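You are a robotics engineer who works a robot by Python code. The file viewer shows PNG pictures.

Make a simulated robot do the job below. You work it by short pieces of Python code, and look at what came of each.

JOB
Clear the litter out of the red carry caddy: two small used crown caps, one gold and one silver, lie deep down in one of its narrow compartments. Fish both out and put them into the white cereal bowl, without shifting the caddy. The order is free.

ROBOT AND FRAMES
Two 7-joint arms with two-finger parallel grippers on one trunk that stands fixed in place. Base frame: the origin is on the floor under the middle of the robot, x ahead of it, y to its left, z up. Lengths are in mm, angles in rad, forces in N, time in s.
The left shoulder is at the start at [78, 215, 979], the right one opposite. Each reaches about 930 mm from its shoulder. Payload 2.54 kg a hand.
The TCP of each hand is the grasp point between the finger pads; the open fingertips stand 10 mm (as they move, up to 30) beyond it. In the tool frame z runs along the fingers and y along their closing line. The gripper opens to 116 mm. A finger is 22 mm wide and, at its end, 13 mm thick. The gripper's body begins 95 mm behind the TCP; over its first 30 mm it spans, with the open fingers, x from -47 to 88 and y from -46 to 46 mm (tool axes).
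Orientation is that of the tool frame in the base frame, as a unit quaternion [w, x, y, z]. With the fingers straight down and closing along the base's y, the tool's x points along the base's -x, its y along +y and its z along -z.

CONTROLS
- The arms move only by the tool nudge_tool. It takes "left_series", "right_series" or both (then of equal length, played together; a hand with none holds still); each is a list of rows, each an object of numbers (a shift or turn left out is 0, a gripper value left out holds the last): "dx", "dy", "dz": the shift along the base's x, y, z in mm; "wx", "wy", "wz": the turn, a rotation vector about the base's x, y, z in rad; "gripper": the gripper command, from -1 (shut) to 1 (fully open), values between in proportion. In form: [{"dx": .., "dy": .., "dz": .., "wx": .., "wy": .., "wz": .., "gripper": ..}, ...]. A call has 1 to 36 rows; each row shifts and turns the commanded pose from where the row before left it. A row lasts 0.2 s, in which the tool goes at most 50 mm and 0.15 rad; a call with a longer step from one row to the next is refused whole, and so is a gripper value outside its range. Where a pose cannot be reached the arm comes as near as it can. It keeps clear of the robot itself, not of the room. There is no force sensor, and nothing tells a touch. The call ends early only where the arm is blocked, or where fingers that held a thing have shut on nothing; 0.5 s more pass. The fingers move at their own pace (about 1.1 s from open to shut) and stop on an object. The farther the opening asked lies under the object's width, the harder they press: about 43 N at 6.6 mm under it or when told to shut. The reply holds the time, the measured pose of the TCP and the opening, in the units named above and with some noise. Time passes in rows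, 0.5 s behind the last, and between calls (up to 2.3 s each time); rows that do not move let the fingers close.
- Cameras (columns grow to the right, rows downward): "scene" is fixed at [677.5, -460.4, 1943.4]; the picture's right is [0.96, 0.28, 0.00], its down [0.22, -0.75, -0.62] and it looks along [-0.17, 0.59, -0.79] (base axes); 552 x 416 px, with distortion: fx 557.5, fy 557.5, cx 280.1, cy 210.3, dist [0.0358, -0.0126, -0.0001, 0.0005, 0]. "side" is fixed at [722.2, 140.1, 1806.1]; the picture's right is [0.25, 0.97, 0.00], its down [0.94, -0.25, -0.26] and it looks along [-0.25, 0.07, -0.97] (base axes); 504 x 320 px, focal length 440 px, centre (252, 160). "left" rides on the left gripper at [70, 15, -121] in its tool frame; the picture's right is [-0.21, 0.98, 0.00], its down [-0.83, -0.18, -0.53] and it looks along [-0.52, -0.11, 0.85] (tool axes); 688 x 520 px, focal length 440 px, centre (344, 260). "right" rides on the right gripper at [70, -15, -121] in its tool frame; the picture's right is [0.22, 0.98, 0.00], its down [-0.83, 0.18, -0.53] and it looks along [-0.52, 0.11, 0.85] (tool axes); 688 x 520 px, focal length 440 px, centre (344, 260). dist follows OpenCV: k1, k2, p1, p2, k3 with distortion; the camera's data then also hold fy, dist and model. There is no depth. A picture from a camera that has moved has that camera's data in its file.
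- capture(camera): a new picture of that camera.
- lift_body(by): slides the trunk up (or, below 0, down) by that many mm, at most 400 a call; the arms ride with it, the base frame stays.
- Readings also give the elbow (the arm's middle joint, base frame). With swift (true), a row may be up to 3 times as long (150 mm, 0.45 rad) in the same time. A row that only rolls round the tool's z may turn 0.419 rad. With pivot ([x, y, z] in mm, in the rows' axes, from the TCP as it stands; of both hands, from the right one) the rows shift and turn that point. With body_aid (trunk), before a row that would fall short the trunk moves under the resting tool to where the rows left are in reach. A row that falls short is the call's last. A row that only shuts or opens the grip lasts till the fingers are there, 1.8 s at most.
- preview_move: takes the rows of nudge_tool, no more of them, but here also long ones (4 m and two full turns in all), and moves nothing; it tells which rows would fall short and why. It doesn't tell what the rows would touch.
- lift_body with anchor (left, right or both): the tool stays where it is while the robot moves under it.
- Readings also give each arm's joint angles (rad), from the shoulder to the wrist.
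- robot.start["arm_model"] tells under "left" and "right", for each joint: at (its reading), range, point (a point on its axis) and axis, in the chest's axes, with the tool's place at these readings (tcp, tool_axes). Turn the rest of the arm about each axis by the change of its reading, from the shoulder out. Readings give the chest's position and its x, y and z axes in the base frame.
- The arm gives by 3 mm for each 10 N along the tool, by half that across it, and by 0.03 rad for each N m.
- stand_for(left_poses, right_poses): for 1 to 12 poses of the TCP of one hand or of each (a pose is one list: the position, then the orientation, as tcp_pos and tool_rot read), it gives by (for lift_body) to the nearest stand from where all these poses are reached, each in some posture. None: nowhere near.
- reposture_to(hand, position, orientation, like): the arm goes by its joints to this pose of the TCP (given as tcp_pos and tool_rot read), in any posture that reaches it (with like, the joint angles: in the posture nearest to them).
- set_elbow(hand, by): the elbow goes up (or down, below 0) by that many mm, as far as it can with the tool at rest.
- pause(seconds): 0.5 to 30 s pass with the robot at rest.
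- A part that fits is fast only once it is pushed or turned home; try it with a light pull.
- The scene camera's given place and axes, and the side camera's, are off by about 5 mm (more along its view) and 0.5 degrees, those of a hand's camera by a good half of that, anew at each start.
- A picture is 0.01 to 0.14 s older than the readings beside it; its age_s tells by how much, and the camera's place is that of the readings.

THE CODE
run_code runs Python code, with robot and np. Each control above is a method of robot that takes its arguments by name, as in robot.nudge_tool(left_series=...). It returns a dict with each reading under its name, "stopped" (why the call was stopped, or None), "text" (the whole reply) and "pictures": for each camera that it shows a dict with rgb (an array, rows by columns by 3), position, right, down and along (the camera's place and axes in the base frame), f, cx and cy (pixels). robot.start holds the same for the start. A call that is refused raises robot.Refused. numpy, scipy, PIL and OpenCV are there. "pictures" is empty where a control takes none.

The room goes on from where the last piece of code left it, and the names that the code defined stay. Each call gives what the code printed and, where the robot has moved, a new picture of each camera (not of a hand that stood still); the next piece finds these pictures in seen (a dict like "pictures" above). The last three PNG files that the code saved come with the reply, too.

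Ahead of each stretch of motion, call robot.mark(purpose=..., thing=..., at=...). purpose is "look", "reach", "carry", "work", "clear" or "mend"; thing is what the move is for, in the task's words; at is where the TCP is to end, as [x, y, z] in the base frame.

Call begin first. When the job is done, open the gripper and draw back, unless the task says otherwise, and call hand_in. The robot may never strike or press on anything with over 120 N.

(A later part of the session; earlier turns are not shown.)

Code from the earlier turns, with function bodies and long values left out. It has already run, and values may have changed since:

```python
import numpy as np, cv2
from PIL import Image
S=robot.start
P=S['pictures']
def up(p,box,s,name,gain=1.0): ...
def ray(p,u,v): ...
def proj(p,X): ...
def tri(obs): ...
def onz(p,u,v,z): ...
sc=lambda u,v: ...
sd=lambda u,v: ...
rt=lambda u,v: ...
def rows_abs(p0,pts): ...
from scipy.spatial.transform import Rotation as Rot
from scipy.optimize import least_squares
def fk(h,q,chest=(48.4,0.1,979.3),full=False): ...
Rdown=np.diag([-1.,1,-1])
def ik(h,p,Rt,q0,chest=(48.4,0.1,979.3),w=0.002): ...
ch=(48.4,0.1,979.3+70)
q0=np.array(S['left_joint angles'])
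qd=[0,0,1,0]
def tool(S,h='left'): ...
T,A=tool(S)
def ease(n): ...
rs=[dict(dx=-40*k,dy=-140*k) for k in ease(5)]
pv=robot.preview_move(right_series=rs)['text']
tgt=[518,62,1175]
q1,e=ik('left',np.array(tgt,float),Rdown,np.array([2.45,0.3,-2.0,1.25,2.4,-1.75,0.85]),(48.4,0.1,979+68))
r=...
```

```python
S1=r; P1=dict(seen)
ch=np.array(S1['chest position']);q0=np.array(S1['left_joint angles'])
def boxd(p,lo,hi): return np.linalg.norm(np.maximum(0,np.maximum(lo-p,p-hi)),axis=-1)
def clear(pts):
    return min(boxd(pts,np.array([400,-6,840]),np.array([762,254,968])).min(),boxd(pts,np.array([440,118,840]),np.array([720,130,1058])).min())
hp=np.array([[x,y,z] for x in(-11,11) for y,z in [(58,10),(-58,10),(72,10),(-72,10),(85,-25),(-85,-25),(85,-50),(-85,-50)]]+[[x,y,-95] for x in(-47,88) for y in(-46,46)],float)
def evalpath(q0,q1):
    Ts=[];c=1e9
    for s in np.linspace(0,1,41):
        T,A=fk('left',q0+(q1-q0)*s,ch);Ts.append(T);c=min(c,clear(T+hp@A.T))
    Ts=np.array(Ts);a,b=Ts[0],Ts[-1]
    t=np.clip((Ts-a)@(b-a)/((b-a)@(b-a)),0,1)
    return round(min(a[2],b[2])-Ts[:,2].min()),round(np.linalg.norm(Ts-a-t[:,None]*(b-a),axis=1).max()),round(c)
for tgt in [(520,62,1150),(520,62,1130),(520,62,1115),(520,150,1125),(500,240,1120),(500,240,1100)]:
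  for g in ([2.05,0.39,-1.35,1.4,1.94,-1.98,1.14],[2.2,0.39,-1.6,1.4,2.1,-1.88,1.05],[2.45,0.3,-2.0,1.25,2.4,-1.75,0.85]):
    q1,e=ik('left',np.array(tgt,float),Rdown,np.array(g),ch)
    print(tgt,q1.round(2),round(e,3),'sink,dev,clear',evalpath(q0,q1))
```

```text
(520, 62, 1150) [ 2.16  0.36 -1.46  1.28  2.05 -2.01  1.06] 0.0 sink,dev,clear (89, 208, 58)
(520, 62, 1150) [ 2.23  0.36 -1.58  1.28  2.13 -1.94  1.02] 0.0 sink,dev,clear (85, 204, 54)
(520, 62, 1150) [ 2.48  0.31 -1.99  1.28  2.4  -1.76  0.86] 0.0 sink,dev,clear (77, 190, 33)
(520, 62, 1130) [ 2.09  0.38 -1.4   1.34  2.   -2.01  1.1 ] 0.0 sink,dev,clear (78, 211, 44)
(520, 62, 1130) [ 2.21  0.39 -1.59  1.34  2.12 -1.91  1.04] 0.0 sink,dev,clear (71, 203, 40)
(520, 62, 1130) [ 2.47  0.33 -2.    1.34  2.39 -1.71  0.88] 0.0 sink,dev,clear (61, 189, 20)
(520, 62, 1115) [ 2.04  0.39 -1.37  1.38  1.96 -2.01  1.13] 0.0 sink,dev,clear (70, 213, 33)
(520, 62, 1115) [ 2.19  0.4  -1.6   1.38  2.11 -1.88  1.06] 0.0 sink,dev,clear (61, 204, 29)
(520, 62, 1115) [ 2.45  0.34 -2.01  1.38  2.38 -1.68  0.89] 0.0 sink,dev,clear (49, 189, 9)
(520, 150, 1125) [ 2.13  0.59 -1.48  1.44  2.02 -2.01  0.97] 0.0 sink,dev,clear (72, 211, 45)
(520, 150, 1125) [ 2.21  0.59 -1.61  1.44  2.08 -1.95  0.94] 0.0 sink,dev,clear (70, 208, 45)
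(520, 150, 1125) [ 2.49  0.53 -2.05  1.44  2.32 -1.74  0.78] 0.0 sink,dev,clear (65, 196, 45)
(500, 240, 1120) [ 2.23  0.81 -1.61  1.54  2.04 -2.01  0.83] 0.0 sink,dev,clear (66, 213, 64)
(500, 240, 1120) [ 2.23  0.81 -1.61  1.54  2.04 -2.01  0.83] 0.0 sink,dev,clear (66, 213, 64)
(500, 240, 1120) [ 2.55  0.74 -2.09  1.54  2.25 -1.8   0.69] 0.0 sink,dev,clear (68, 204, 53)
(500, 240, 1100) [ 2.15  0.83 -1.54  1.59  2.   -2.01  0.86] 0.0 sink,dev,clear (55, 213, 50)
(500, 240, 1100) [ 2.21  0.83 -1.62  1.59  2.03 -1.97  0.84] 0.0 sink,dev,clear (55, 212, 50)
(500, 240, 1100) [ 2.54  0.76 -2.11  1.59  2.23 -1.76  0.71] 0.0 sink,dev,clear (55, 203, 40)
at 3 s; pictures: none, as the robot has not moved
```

```python
tgt=[519,62,1158]
q1,e=ik('left',np.array(tgt,float),Rdown,np.array([2.35,0.35,-1.78,1.27,2.26,-1.85,0.95]),ch)
qm=q0+(q1-q0)*0.6
print(evalpath(q0,qm),evalpath(qm,q1))
T,A=fk('left',qm,ch);x,y,z,w=Rot.from_matrix(A).as_quat()
print(T,qm.round(2))
robot.mark(purpose='reach',thing='silver crown cap',at=tgt)
try:
    r=robot.reposture_to(hand='left',position=[float(v) for v in T],orientation=[float(v) for v in (w,x,y,z)],like=[float(v) for v in qm]);print(r['text'])
    qn=np.array(r['left_joint angles']);ev=evalpath(qn,q1);print(ev)
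    if ev[2]>30:
        r=robot.reposture_to(hand='left',position=tgt,orientation=qd,like=[float(v) for v in q1]);print(r['text'])
except robot.Refused as ex: print('refused',ex)
```

```text
(4, 169, 115) (0, 22, 51)
[ 493.15753991  325.89709849 1075.60237467] [ 1.42  1.17 -0.83  1.39  2.36 -1.9   0.76]
clock: 6.4
left_tcp_pos: [492.6, 324.5, 1075.3]
left_tool_rot: [-0.085, -0.07, 0.896, -0.43]
left_width: 115.9
left_joint angles: [1.475, 1.19, -0.915, 1.398, 2.389, -1.873, 0.742]
left_elbow: [223.3, 530.8, 1046.0]
right_tcp_pos: [438.0, -191.3, 1230.3]
right_tool_rot: [0.0, 0.001, 1.0, 0.0]
right_width: 116.1
right_joint angles: [2.665, 0.614, -1.944, 1.405, 2.396, -2.011, 0.81]
right_elbow: [220.4, -400.3, 1306.9]
trunk travel left (down, up): [-284.0, 5.0]
chest position: [48.3, -0.8, 1046.1]
chest axes: [[1.0, -0.0001, 0.0], [0.0001, 1.0, 0.0], [0.0, 0.0, 1.0]]
(0, 22, 53)
clock: 8.7
left_tcp_pos: [519.4, 62.4, 1157.7]
left_tool_rot: [-0.001, -0.002, 1.0, 0.002]
left_width: 115.9
left_joint angles: [2.314, 0.347, -1.705, 1.26, 2.211, -1.899, 0.976]
left_elbow: [329.1, 315.5, 1270.9]
right_tcp_pos: [438.3, -191.1, 1230.0]
right_tool_rot: [0.0, 0.001, 1.0, 0.0]
right_width: 116.1
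right_joint angles: [2.667, 0.614, -1.948, 1.405, 2.398, -2.007, 0.81]
right_elbow: [220.5, -403.3, 1305.3]
trunk travel left (down, up): [-284.0, 5.0]
chest position: [48.5, -0.8, 1046.3]
chest axes: [[1.0, 0.0, -0.0002], [0.0, 1.0, 0.0], [0.0002, 0.0, 1.0]]
at 9 s; pictures: scene, left, side
```

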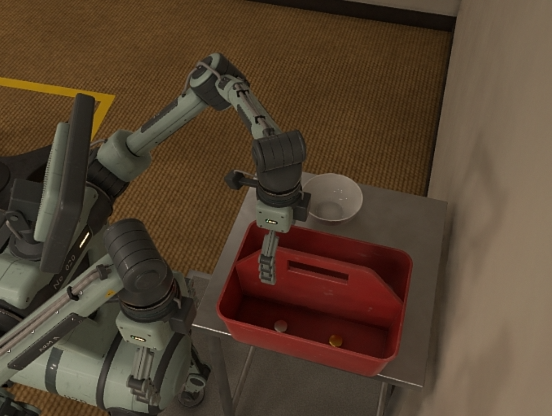

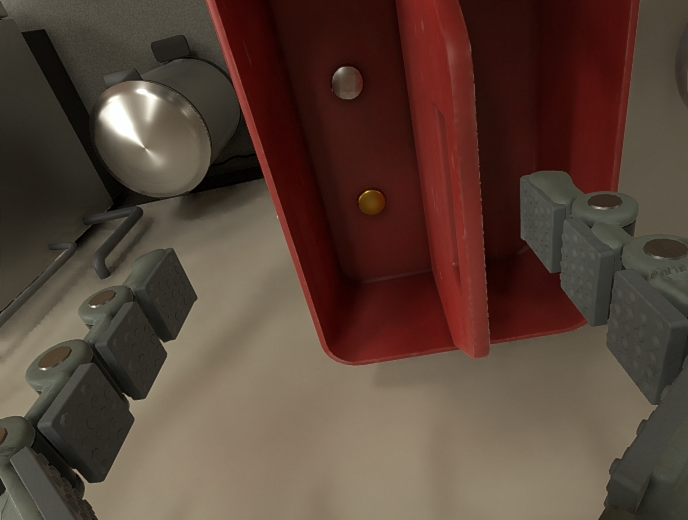

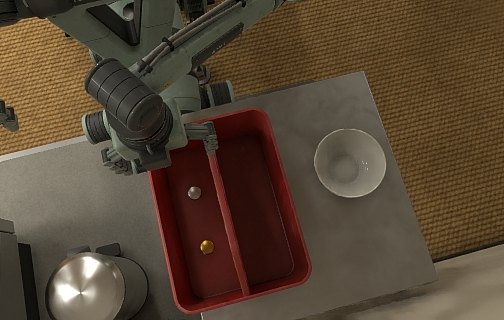

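```python
S2=r;P2=dict(seen);pl=P2['left']
up(pl,(290,40,430,240),6,'a.png',1.4)
up(P2['side'],(60,20,260,220),5,'b.png',1.4)
up(P2['scene'],(200,110,340,300),6,'c.png',1.4)
print('silver',onz(pl,347,82,850),tri([(pl,347,82),rt(378,365)]))
print('gold',onz(pl,371.5,202,850),tri([(pl,371.5,202),rt(288,620)]))
print('outer rim',onz(pl,216,0,965),onz(pl,328,345,965))
print('div rim',onz(pl,456,346,965),'handle top',onz(pl,455,70,1055),onz(pl,472,70,1055),onz(pl,473,340,1055),onz(pl,489,340,1055))
print('floor div',onz(pl,431,270,844),onz(pl,398,20,844))
print(pl['position'])
```

```text
silver [523.6  64.5 850. ] (array([520.7,  65.1, 857.6]), [1.6, 1.6])
gold [646.7  65.1 850. ] (array([641.2,  65.7, 856.6]), [2.2, 2.2])
outer rim [440.1  -1.1 965. ] [7.318e+02 7.000e-01 9.650e+02]
div rim [759.3 120.7 965. ] handle top [ 493.2  121.2 1055. ] [ 494.9  129.1 1055. ] [ 667.   119.7 1055. ] [ 669.3  130.3 1055. ]
floor div [750.9 118.2 844. ] [484.4 118.2 844. ]
[ 448.4   76.5 1278.6]
at 9 s; pictures: a.png, b.png, c.png
```

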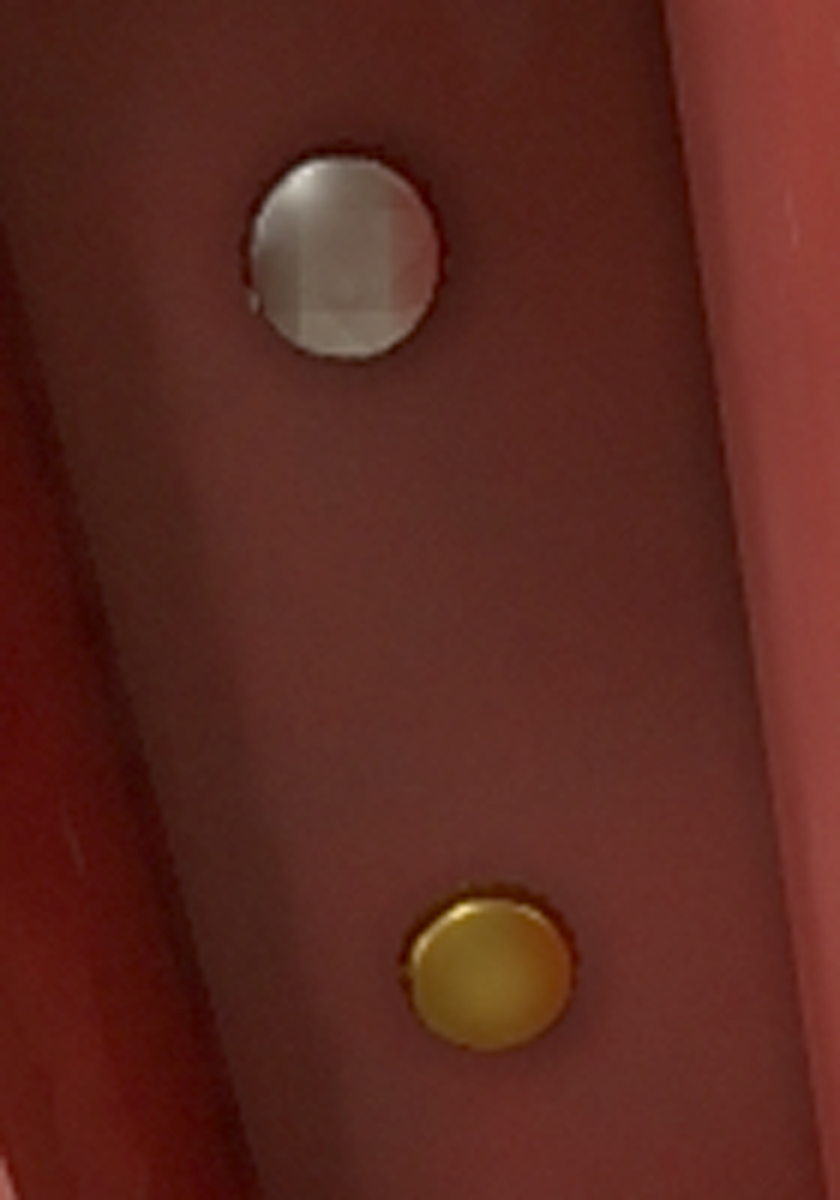

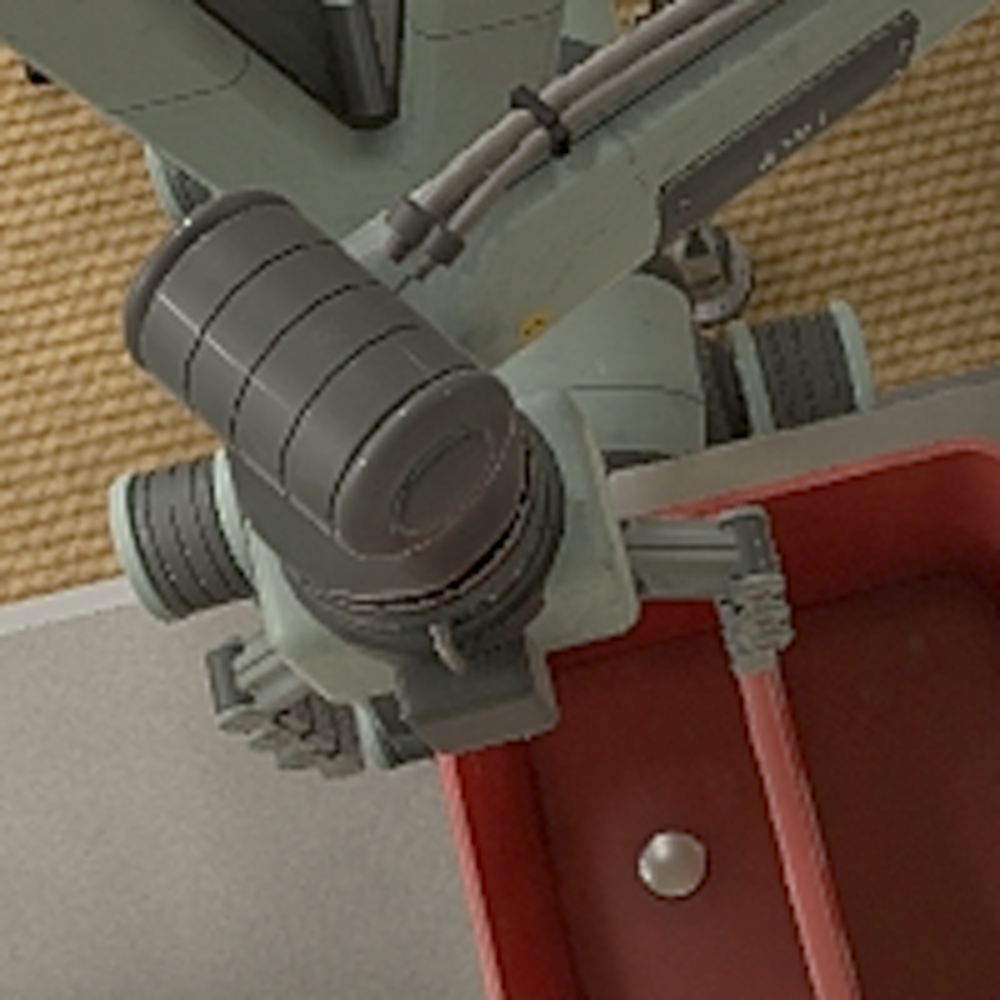

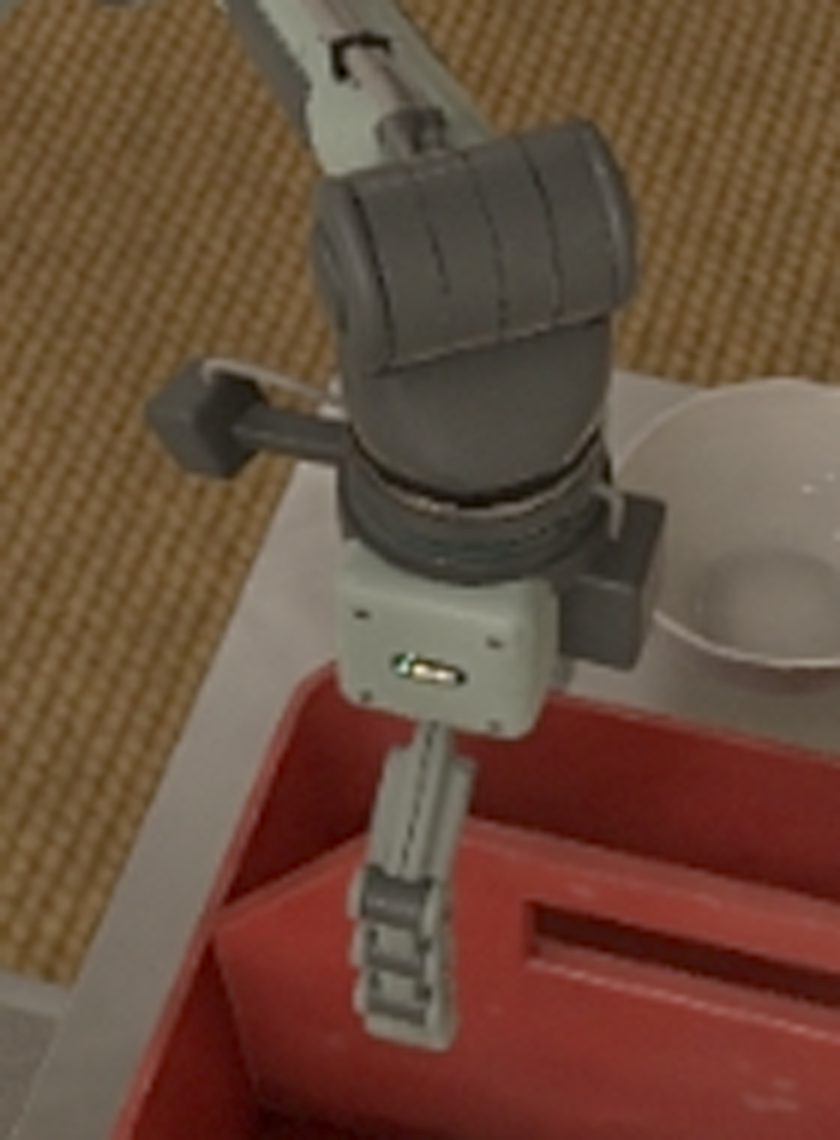

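```python
G=lambda w:-1+2*w/116
cmd=np.array([519,62,1158.])
rows=[dict(dz=-d,dx=2*d/148,gripper=G(46)) for d in (6,10,12,14,18,24,28,24,12)]
robot.mark(purpose='reach',thing='silver crown cap',at=[521,62,876])
r=robot.nudge_tool(left_series=rows);print(r['text'])
S3=r;P3=r['pictures'];print(P3.keys())
```

```text
clock: 11.0
left_tcp_pos: [522.1, 63.1, 1010.0]
left_tool_rot: [0.0, -0.001, 1.0, 0.0]
left_width: 46.7
left_joint angles: [2.155, 0.464, -1.792, 1.6, 2.087, -1.614, 1.091]
left_elbow: [348.3, 352.1, 1219.3]
right_tcp_pos: [438.1, -191.0, 1230.3]
right_tool_rot: [0.0, 0.001, 1.0, 0.001]
right_width: 116.1
right_joint angles: [2.667, 0.613, -1.946, 1.401, 2.398, -2.009, 0.808]
right_elbow: [221.5, -405.5, 1306.9]
left joints allow a turn about the tool's z of: [4.189, -2.269]
trunk travel left (down, up): [-284.0, 5.0]
chest position: [48.3, -0.7, 1045.5]
chest axes: [[1.0, 0.0, 0.0001], [0.0, 1.0, -0.0001], [-0.0001, 0.0001, 1.0]]
dict_keys([])
at 11 s; pictures: scene, left, side
```

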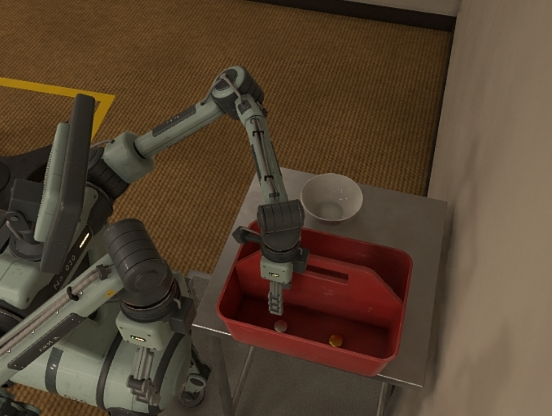

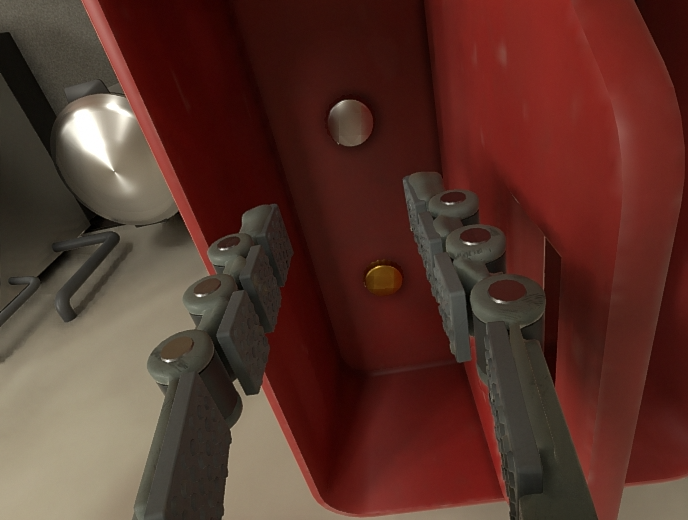

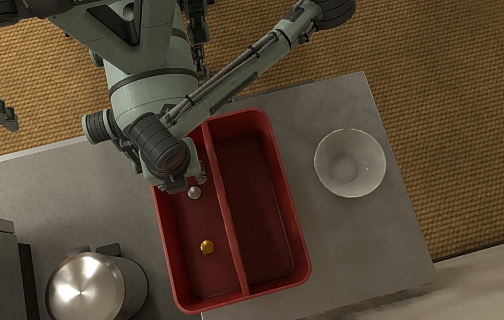

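```python
P3=dict(seen);p3=P3['left']
up(p3,(230,80,450,310),5,'a.png',1.7)
up(P2['left'],(130,230,230,350),6,'b.png',1.5)
up(P2['left'],(500,160,600,280),6,'c.png',1.5)
print(p3['position'],p3['right'],p3['down'],p3['along'])
T,A=tool(S3);print(A.T@(p3['position']-T),A.T@p3['right'],A.T@p3['down'],A.T@p3['along'])
T,A=tool(S2);print(A.T@(pl['position']-T),A.T@pl['right'],A.T@pl['down'],A.T@pl['along'])
```

```text
[ 450.9   76.4 1130.9] [ 2.127e-01  9.771e-01 -5.000e-04] [ 0.8259 -0.1794  0.5345] [ 0.5222 -0.1141 -0.8451]
[  71.17325763   13.44237326 -120.9       ] [-2.14653773e-01  9.76672646e-01  5.00000000e-04] [-0.82553955 -0.18105144 -0.5345    ] [-0.52197076 -0.11514417  0.8451    ]
[  71.18366475   14.86756709 -120.6998812 ] [-2.14505994e-01  9.76755221e-01  3.83604448e-04] [-0.82581207 -0.18117567 -0.53397576] [-0.52144397 -0.11486831  0.84550982]
at 11 s; pictures: a.png, b.png, c.png
```

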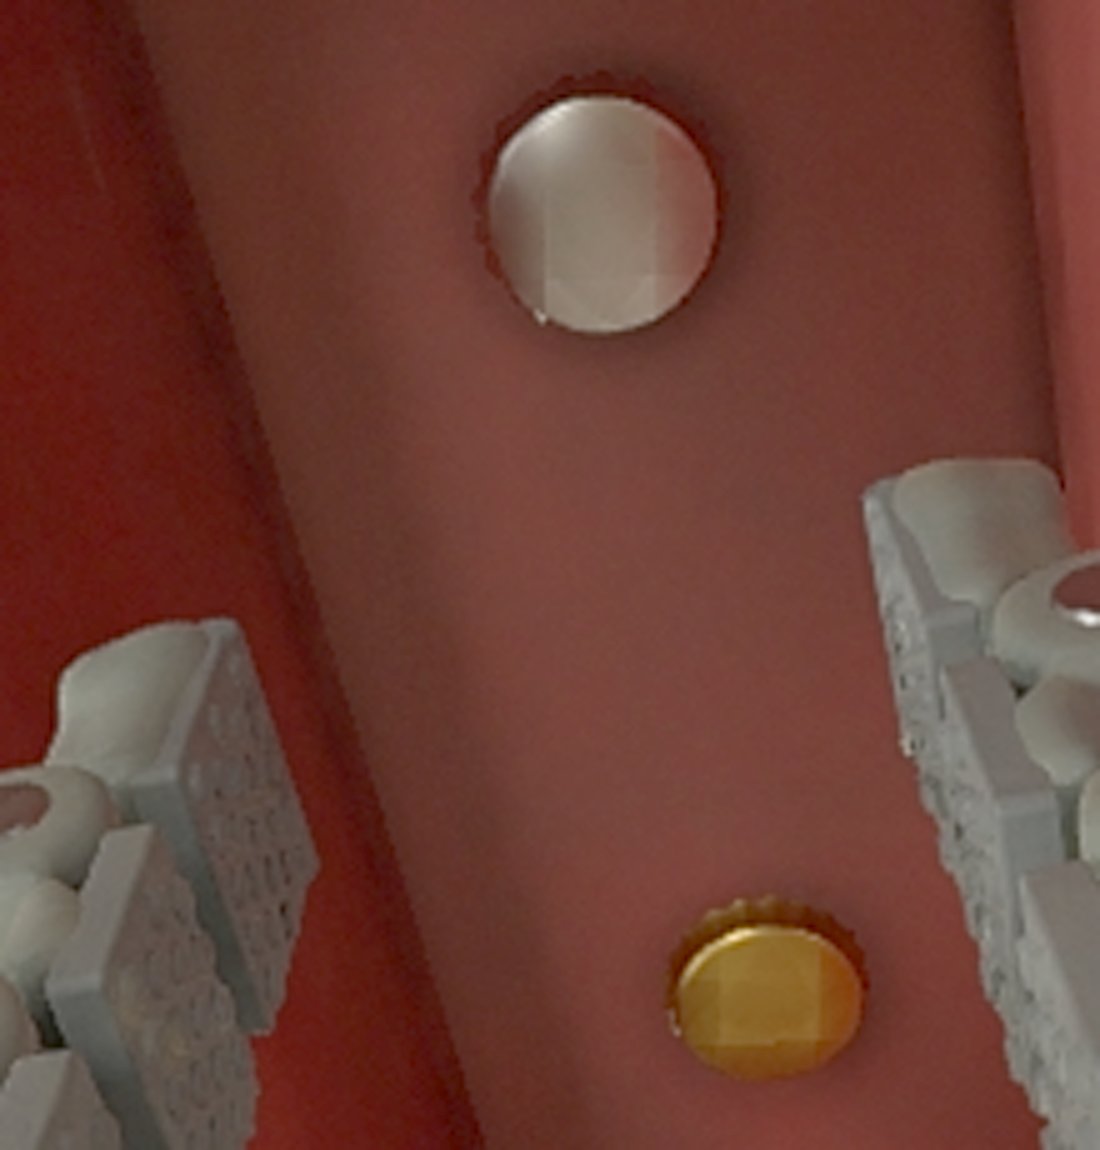

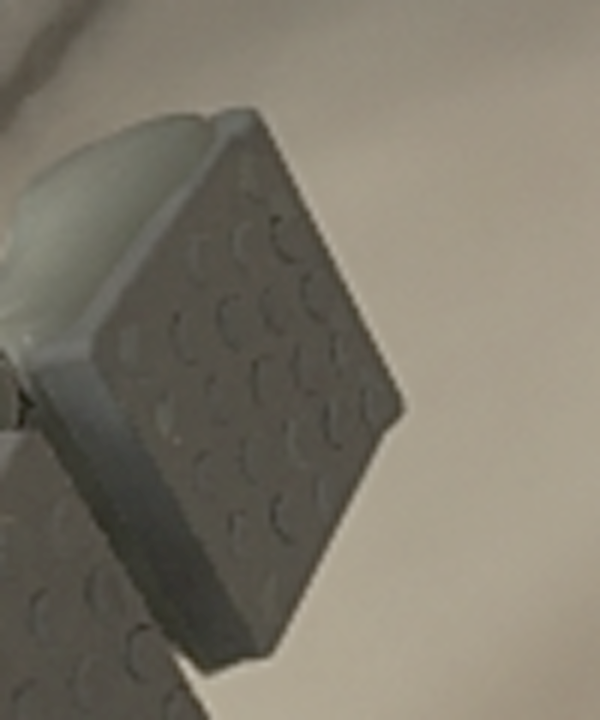

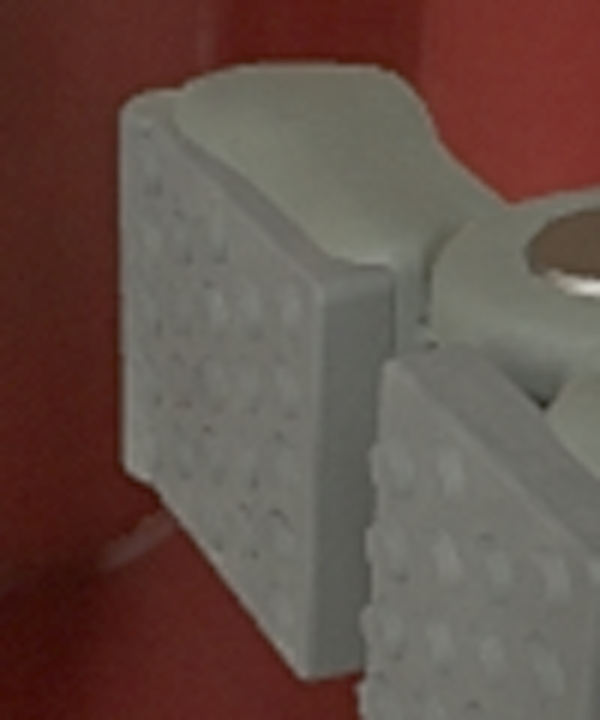

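```python
def toolcam(p):
    # nominal camera in tool frame
    return dict(position=np.array([70,15,-121.]),right=np.array([-0.2140,0.9768,0]),down=np.array([-0.8257,-0.1809,-0.5343]),along=np.array([-0.5219,-0.1144,0.8453]),f=439.5,cx=344,cy=260)
TC=toolcam(None)
def ony(u,v,yy):
    o,d=ray(TC,u,v);return (o+d*(yy-o[1])/d[1]).round(1)
def pair(a,b,w):
    # two points w apart along tool y
    o,d1=ray(TC,*a);o,d2=ray(TC,*b)
    s=np.linalg.lstsq(np.stack([-d1,d2],1),np.array([0,w,0.]),rcond=None)[0]
    return (o+d1*s[0]).round(1),(o+d2*s[1]).round(1)
a3=lambda u,v:(230+u/5,80+v/5)
b2=lambda u,v:(130+u/6,230+v/6);c2=lambda u,v:(500+u/6,160+v/6)
print('open tip near',pair(b2(256,108),c2(121,100),115.9))
print('open tip far',pair(b2(407,408),c2(124,470),115.9))
print('open heel near',pair(b2(92,355),c2(322,298),115.9))
print('open heel far',pair(b2(268,658),c2(306,682),115.9))
print('46 tip near',pair(a3(236,620),a3(863,492),46.7))
print('46 tip far',pair(a3(319,865),a3(905,752),46.7))
print('46 heel near',pair(a3(178,778),a3(928,622),46.7))
a2=lambda u,v:(290+u/6,40+v/6)
print('silver',tri([(pl,*a2(345,257)),(p3,*a3(603,214))]))
print('gold',tri([(pl,*a2(491,974)),(p3,*a3(769,1002))]))
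for z in (845,850,855,860):
    print(z,onz(pl,*a2(345,257),z),onz(p3,*a3(603,214),z),onz(pl,*a2(491,974),z),onz(p3,*a3(769,1002),z),
      'dia',np.linalg.norm(onz(p3,*a3(488,214),z)-onz(p3,*a3(718,214),z)).round(1),np.linalg.norm(onz(pl,*a2(250,257),z)-onz(pl,*a2(440,257),z)).round(1))
print('skirt',onz(p3,*a3(472,205),847),onz(p3,*a3(731,190),847),onz(p3,*a3(665,990),847),onz(p3,*a3(872,985),847))
print('rim',onz(p3,95,0,966),onz(p3,323,500,966),'handle',onz(p3,616,135,1055),onz(p3,684,140,1055),'floor div',onz(p3,424,0,847),onz(p3,440,160,847))
```

```text
open tip near (array([  7.7, -58.4,   7.8]), array([ 8.5, 57.5,  8.1]))
open tip far (array([-14.2, -58.4,   7.9]), array([-14. ,  57.5,   8.1]))
open heel near (array([  8.3, -58. , -16.9]), array([  9. ,  57.9, -16.5]))
open heel far (array([-12.1, -58. , -16.7]), array([-11.8,  57.9, -16.4]))
46 tip near (array([  7.6, -23.9,  27.3]), array([ 7.6, 22.8, 27.3]))
46 tip far (array([-14.3, -23.8,  27.6]), array([-14.2,  22.9,  27.7]))
46 heel near (array([ 10.5, -22.9,  -2.1]), array([11. , 23.8, -1.8]))
silver (array([522.8,  64.9, 859.1]), [0.1, 0.1])
gold (array([642.6,  65.4, 859.7]), [0.2, 0.2])
845 [525.3  64.6 845. ] [526.5  64.1 845. ] [649.4  65.2 845. ] [653.   64.6 845. ] dia 29.6 29.5
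850 [524.4  64.8 850. ] [525.2  64.3 850. ] [647.1  65.3 850. ] [649.4  64.8 850. ] dia 29.0 29.1
855 [523.5  64.9 855. ] [523.8  64.6 855. ] [644.8  65.5 855. ] [645.9  65.  855. ] dia 28.6 28.9
860 [522.7  65.  860. ] [522.5  64.8 860. ] [642.5  65.6 860. ] [642.4  65.2 860. ] dia 28.0 28.3
skirt [521.3  48.1 847. ] [526.5  80.7 847. ] [645.8  49.1 847. ] [651.8  81.  847. ]
rim [438.6  -3.4 966. ] [ 7.38e+02 -7.00e-01  9.66e+02] handle [ 482.8  117.6 1055. ] [ 486.2  129.3 1055. ] floor div [468.6 117.9 847. ] [562.7 117.6 847. ]
at 11 s; pictures: none, as the robot has not moved
```

```python
def line(d,n,**kw):
    return [dict(dx=float(d[0]*k),dy=float(d[1]*k),dz=float(d[2]*k),**kw) for k in ease(n)]
robot.mark(purpose='reach',thing='silver crown cap',at=[520,64,882])
r=robot.nudge_tool(left_series=line((-1,2,-108),6));print(r['text'])
S4=r
```

```text
clock: 12.7
left_tcp_pos: [519.6, 66.1, 903.1]
left_tool_rot: [0.0, -0.001, 1.0, 0.0]
left_width: 46.7
left_joint angles: [2.023, 0.501, -1.887, 1.744, 1.948, -1.424, 1.155]
left_elbow: [367.1, 361.7, 1180.0]
right_tcp_pos: [438.0, -191.0, 1230.2]
right_tool_rot: [0.0, 0.001, 1.0, 0.001]
right_width: 116.1
right_joint angles: [2.667, 0.613, -1.946, 1.403, 2.398, -2.009, 0.81]
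right_elbow: [220.2, -398.5, 1307.9]
left joints allow a turn about the tool's z of: [4.189, -2.269]
trunk travel left (down, up): [-284.0, 5.0]
chest position: [48.2, -0.8, 1045.8]
chest axes: [[1.0, 0.0, 0.0001], [0.0, 1.0, -0.0001], [-0.0001, 0.0001, 1.0]]
at 13 s; pictures: scene, left, side
```

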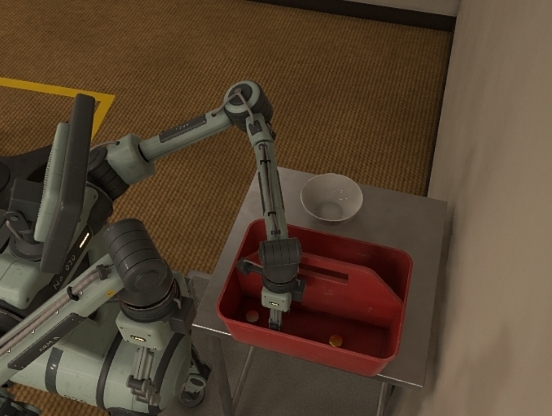

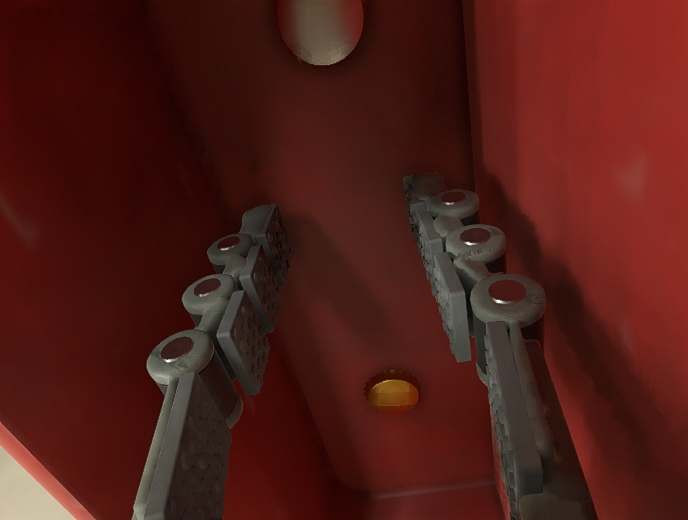

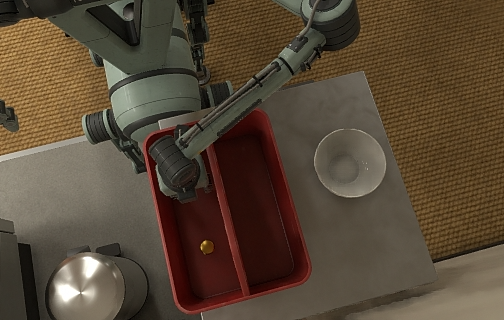

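```python
P4=dict(seen);p4=P4['left']
c=robot.capture(camera='left');p4b=c['pictures']['left'];print(c['text'][:200])
s4b=robot.capture(camera='scene')['pictures']['scene']
up(p4b,(230,0,470,440),3,'a.png',1.8)
a=P1['scene']['rgb'][200:390,200:430];b=s4b['rgb'][200:390,200:430]
Image.fromarray(cv2.resize(np.hstack([a,b]),None,fx=3.5,fy=3.5,interpolation=cv2.INTER_CUBIC)).save('b.png')
up(p4b,(350,355,440,425),10,'c.png',1.8)
print(p4['position'],p4b['position'])
print(onz(P1['scene'],280.5,326.3,859),onz(P4['scene'],252,316,859))
```

```text
taken
[ 447.6   79.5 1023.3] [ 447.6   79.5 1023.3]
[526.1  58.  859. ] [460.5  63.9 859. ]
at 13 s; pictures: a.png, b.png, c.png
```

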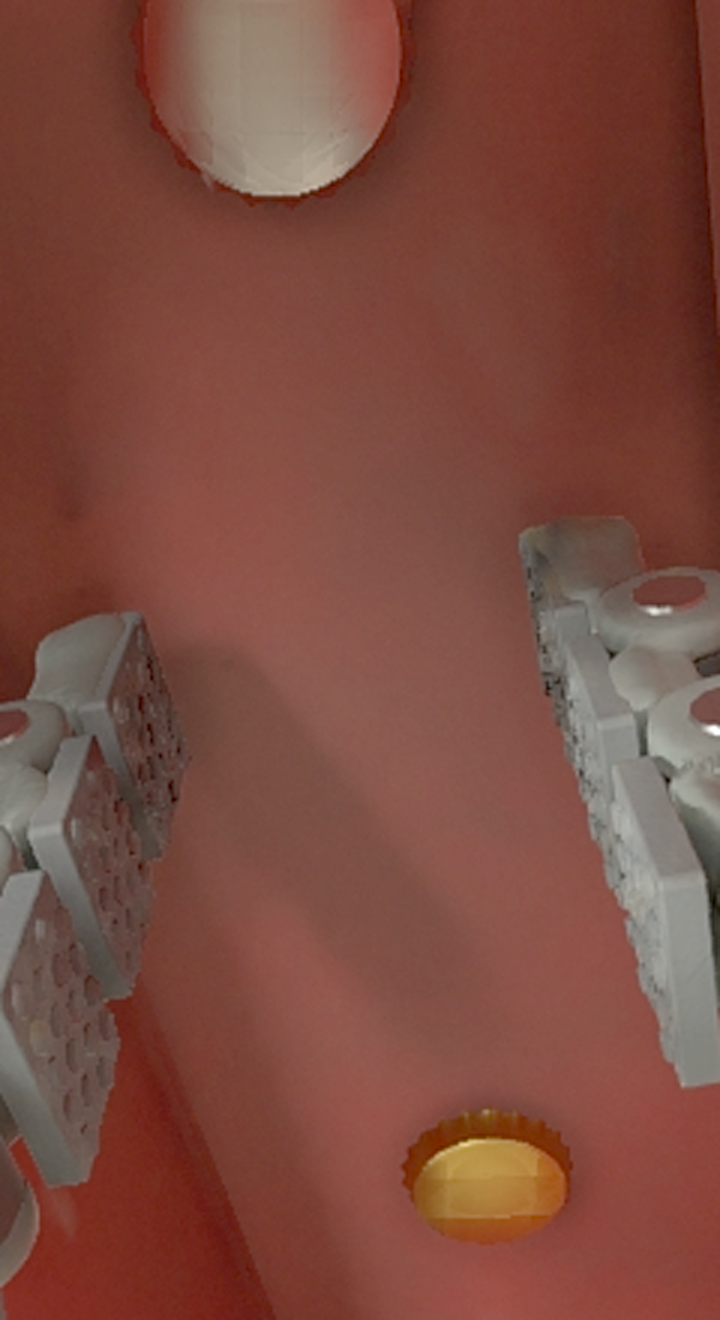

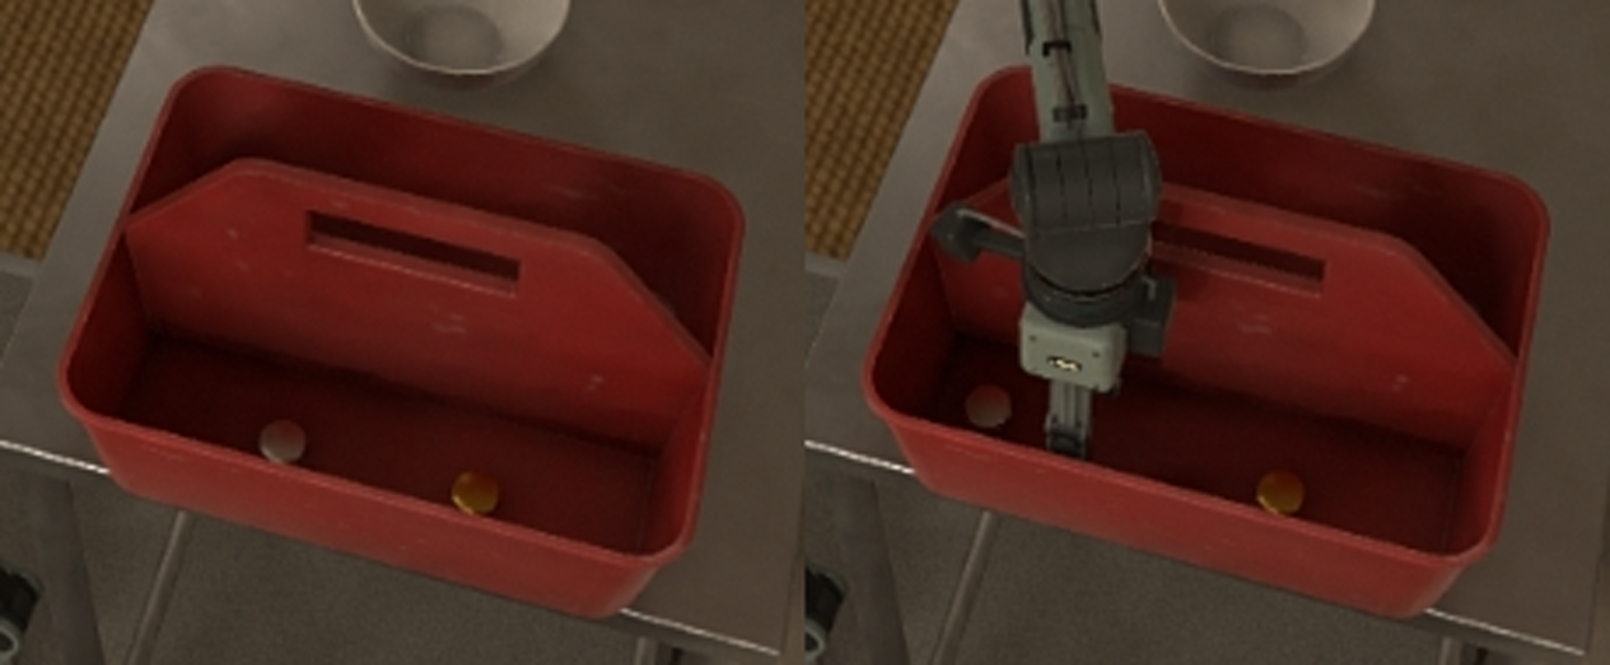

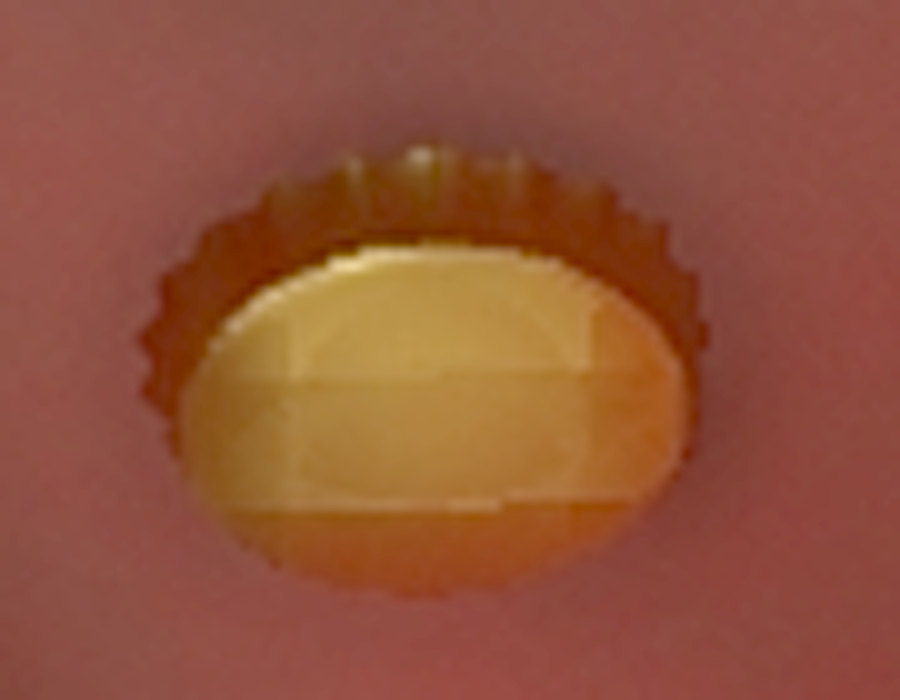

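```python
a4=lambda u,v:(230+u/3,v/3);c4=lambda u,v:(350+u/10,355+v/10)
print('gold',tri([(pl,*a2(491,974)),(p3,*a3(769,1002)),(p4,*c4(435,424))]),tri([(p3,*a3(769,1002)),(p4,*c4(435,424))]))
def circ(p,uv,z):
    X=np.array([onz(p,u,v,z) for u,v in uv])[:,:2]
    s=np.linalg.lstsq(np.c_[2*X,np.ones(len(X))],(X**2).sum(1),rcond=None)[0]
    return s[:2].round(1),round(2*np.sqrt(s[2]+s[0]**2+s[1]**2),1)
sil=[a4(*q) for q in [(145,5),(143,50),(160,115),(210,178),(275,197),(340,176),(388,115),(402,50),(396,5)]]
gol=[c4(*q) for q in [(180,430),(235,318),(340,258),(440,243),(560,265),(660,338),(688,410),(640,510),(540,578),(420,598),(280,565),(205,495)]]
for z in (855,857,859,861): print(z,circ(p4,sil,z),circ(p4,gol,z))
sk=[c4(*q) for q in [(135,345),(160,288),(205,232),(272,182),(350,152),(425,142),(518,152),(608,182),(665,225),(700,272),(712,335)]]
for z in (850,852,854,856): print('skirt',z,circ(p4,sk,z))
print('floor div',onz(p4,462,0,853),onz(p4,472,160,853))
def onx(u,v,xx):
    o,d=ray(TC,u,v);return (o+d*(xx-o[0])/d[0]).round(1)
print('knuckles',onx(546,300,8),onx(147,362,8),onx(505,240,8),onx(182,295,8))
# rim height: outer-wall inner edge from several hand views
for z in (960,965,970,975):
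    print(z,onz(p4,0,421,z),onz(p4,98,519,z),onz(p3,95,0,z),onz(p3,323,500,z),onz(*rt(255,400),z),'| near rim',onz(P['left'],124,210,z),onz(P1['left'],156.5,177,z),onz(*rt(820,125),z),'| far',onz(pl,400,357,z),onz(p3,420,508,z))
```

```text
gold (array([642.5,  65.3, 859.9]), [0.3, 0.1, 0.2]) (array([642.4,  65.2, 860. ]), [0.0, 0.0])
855 (array([456.5,  69.7]), np.float64(29.1)) (array([648.4,  64.6]), np.float64(29.0))
857 (array([456.4,  69.8]), np.float64(28.8)) (array([646. ,  64.7]), np.float64(28.7))
859 (array([456.3,  69.9]), np.float64(28.4)) (array([643.7,  64.9]), np.float64(28.4))
861 (array([456.2,  70.1]), np.float64(28.1)) (array([641.3,  65.1]), np.float64(28.0))
skirt 850 (array([647.6,  64.7]), np.float64(32.8))
skirt 852 (array([645.3,  64.9]), np.float64(32.4))
skirt 854 (array([643. ,  65.1]), np.float64(32.1))
skirt 856 (array([640.7,  65.3]), np.float64(31.7))
floor div [461.4 117.  853. ] [517.9 116.9 853. ]
knuckles [  8.   43.4 -50. ] [  8.  -44.7 -48.6] [  8.   42.7 -25.2] [  8.  -44.6 -23.2]
960 [512.1 -12.7 960. ] [554.5 -12.4 960. ] [438.1  -6.3 960. ] [748.4  -3.5 960. ] [5.107e+02 5.000e-01 9.600e+02] | near rim [412.9 120.3 960. ] [411.3 120.9 960. ] [405.6 126.4 960. ] | far [767.2  65.8 960. ] [773.2  61.8 960. ]
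965 [507.   -5.5 965. ] [546.   -5.1 965. ] [438.5  -3.8 965. ] [739.7  -1.2 965. ] [ 5.091e+02 -5.000e-01  9.650e+02] | near rim [411.2 123.5 965. ] [409.8 123.5 965. ] [405.6 123.4 965. ] | far [762.2  65.9 965. ] [763.7  62.2 965. ]
970 [501.9   1.8 970. ] [537.6   2.2 970. ] [438.9  -1.4 970. ] [731.    1.1 970. ] [507.5  -1.6 970. ] | near rim [409.4 126.7 970. ] [408.4 126.1 970. ] [405.7 120.3 970. ] | far [757.2  66.1 970. ] [754.3  62.7 970. ]
975 [496.8   9.1 975. ] [529.1   9.4 975. ] [439.2   1.  975. ] [722.3   3.5 975. ] [505.9  -2.6 975. ] | near rim [407.6 129.9 975. ] [406.9 128.7 975. ] [405.7 117.3 975. ] | far [752.2  66.3 975. ] [744.9  63.1 975. ]
at 13 s; pictures: none, as the robot has not moved
```

```python
rows=line((-64.7,2,-8),5)
pv=robot.preview_move(left_series=rows)['text'];print(pv)
robot.mark(purpose='reach',thing='silver crown cap',at=[455,67,883])
r=robot.nudge_tool(left_series=rows);print(r['text'])
S5=r
p5=robot.capture(camera='left')['pictures']['left'];print(p5['position'])
up(p5,(230,130,460,310),5,'a.png',1.9)
```

```text
every row is in reach
clock: 14.2
left_tcp_pos: [454.0, 66.1, 896.3]
left_tool_rot: [0.001, -0.001, 1.0, 0.0]
left_width: 46.7
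left_joint angles: [2.063, 0.562, -1.885, 1.977, 1.939, -1.381, 1.316]
left_elbow: [350.7, 387.3, 1183.1]
right_tcp_pos: [438.2, -191.0, 1230.0]
right_tool_rot: [0.0, 0.001, 1.0, 0.001]
right_width: 116.1
right_joint angles: [2.667, 0.614, -1.948, 1.407, 2.398, -2.007, 0.81]
right_elbow: [218.4, -403.1, 1309.9]
left joints allow a turn about the tool's z of: [4.363, -2.094]
trunk travel left (down, up): [-284.0, 5.0]
chest position: [48.3, -0.8, 1046.5]
chest axes: [[1.0, 0.0, -0.0001], [0.0, 1.0, 0.0001], [0.0001, -0.0001, 1.0]]
[ 383.    80.1 1014.7]
at 14 s; pictures: scene, left, side, a.png
```

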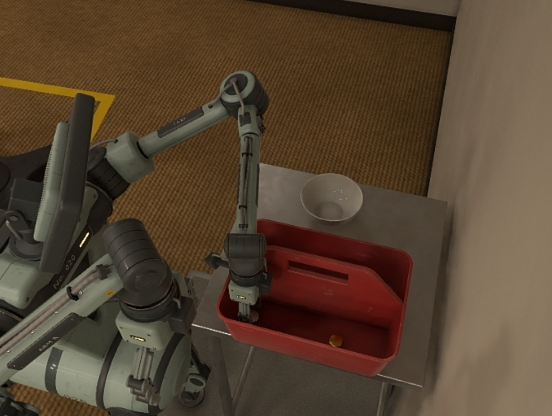

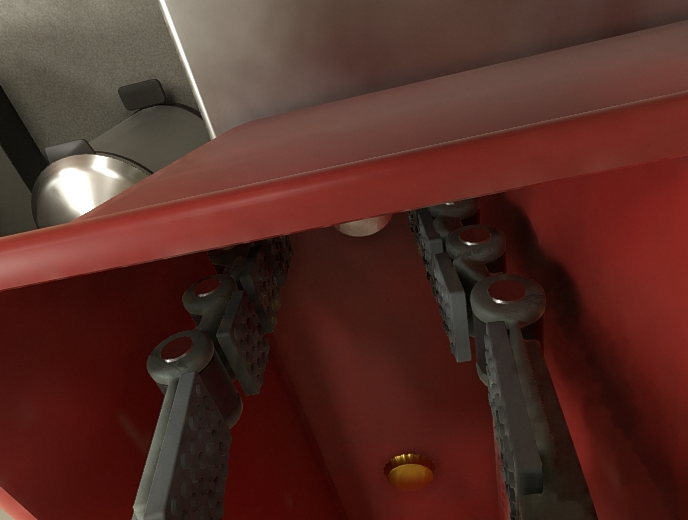

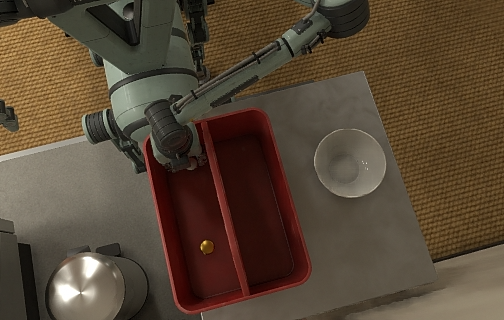

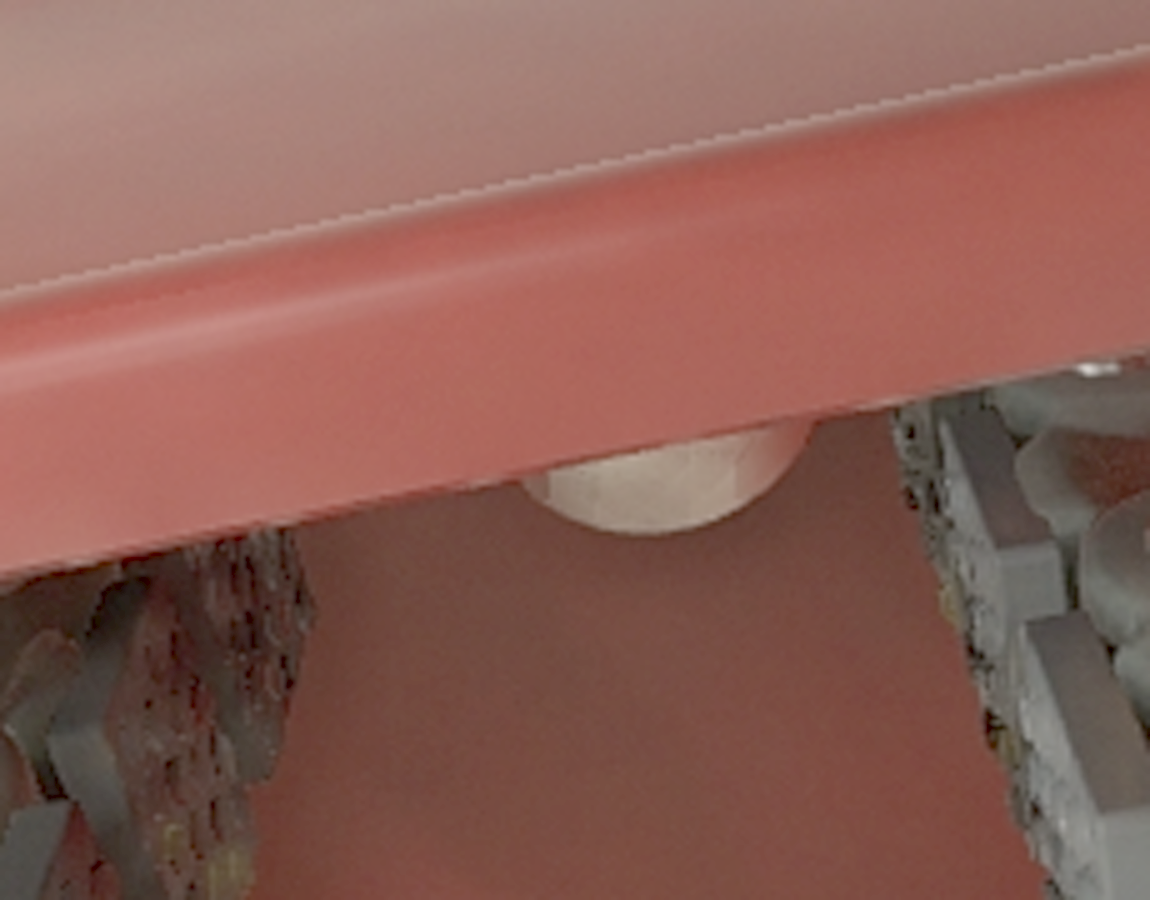

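```python
a5=lambda u,v:(230+u/5,130+v/5)
uv=[a5(*q) for q in [(522,482),(560,514),(600,529),(650,536),(700,526),(750,500),(790,463),(815,422)]]
def tz(u,v,zz):
    o,d=ray(TC,u,v);return (o+d*(zz-o[2])/d[2])
zt=p5['position'][2]-860-121
X=np.array([tz(u,v,zt)[:2] for u,v in uv])
c=least_squares(lambda c:np.linalg.norm(X-c,axis=1)-14.1,[-3,4]).x
print('cap in tool',c,zt,' pads centre (-3.3,-0.5), tips 27.5')
print('rim',onz(p5,344,223,968),onz(p5,344,223,972),'gold',onz(p5,410,477,860))
```

```text
cap in tool [-2.05584529  5.23299954] 33.700000000000045  pads centre (-3.3,-0.5), tips 27.5
rim [406.8  75.  968. ] [404.7  75.4 972. ] gold [639.2  65.6 860. ]
at 14 s; pictures: none, as the robot has not moved
```

```python
robot.mark(purpose='reach',thing='silver crown cap',at=[454,68,883])
rows=[dict(dx=-1,dy=2,dz=-4),dict(dz=-5),dict(dz=-2.5),dict(gripper=G(24))]
r=robot.nudge_tool(left_series=rows);print(r['text'])
S6=r
p6=robot.capture(camera='left')['pictures']['left'];print(p6['position'])
up(robot.capture(camera='scene')['pictures']['scene'],(200,240,310,360),7,'a.png',1.9)
```

```text
clock: 16.7
left_tcp_pos: [454.8, 68.1, 882.8]
left_tool_rot: [0.001, -0.001, 1.0, 0.0]
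left_width: 29.5
left_joint angles: [2.046, 0.565, -1.897, 1.986, 1.915, -1.365, 1.323]
left_elbow: [351.9, 385.8, 1182.7]
right_tcp_pos: [438.0, -191.0, 1230.2]
right_tool_rot: [0.0, 0.001, 1.0, 0.001]
right_width: 116.1
right_joint angles: [2.667, 0.614, -1.948, 1.407, 2.398, -2.007, 0.81]
right_elbow: [218.4, -403.1, 1309.9]
left joints allow a turn about the tool's z of: [4.363, -2.094]
trunk travel left (down, up): [-284.0, 5.0]
chest position: [48.2, -0.8, 1046.5]
chest axes: [[1.0, 0.0, 0.0002], [0.0, 1.0, 0.0], [-0.0002, 0.0, 1.0]]
[ 383.9   81.9 1004.3]
at 17 s; pictures: scene, left, side, a.png
```

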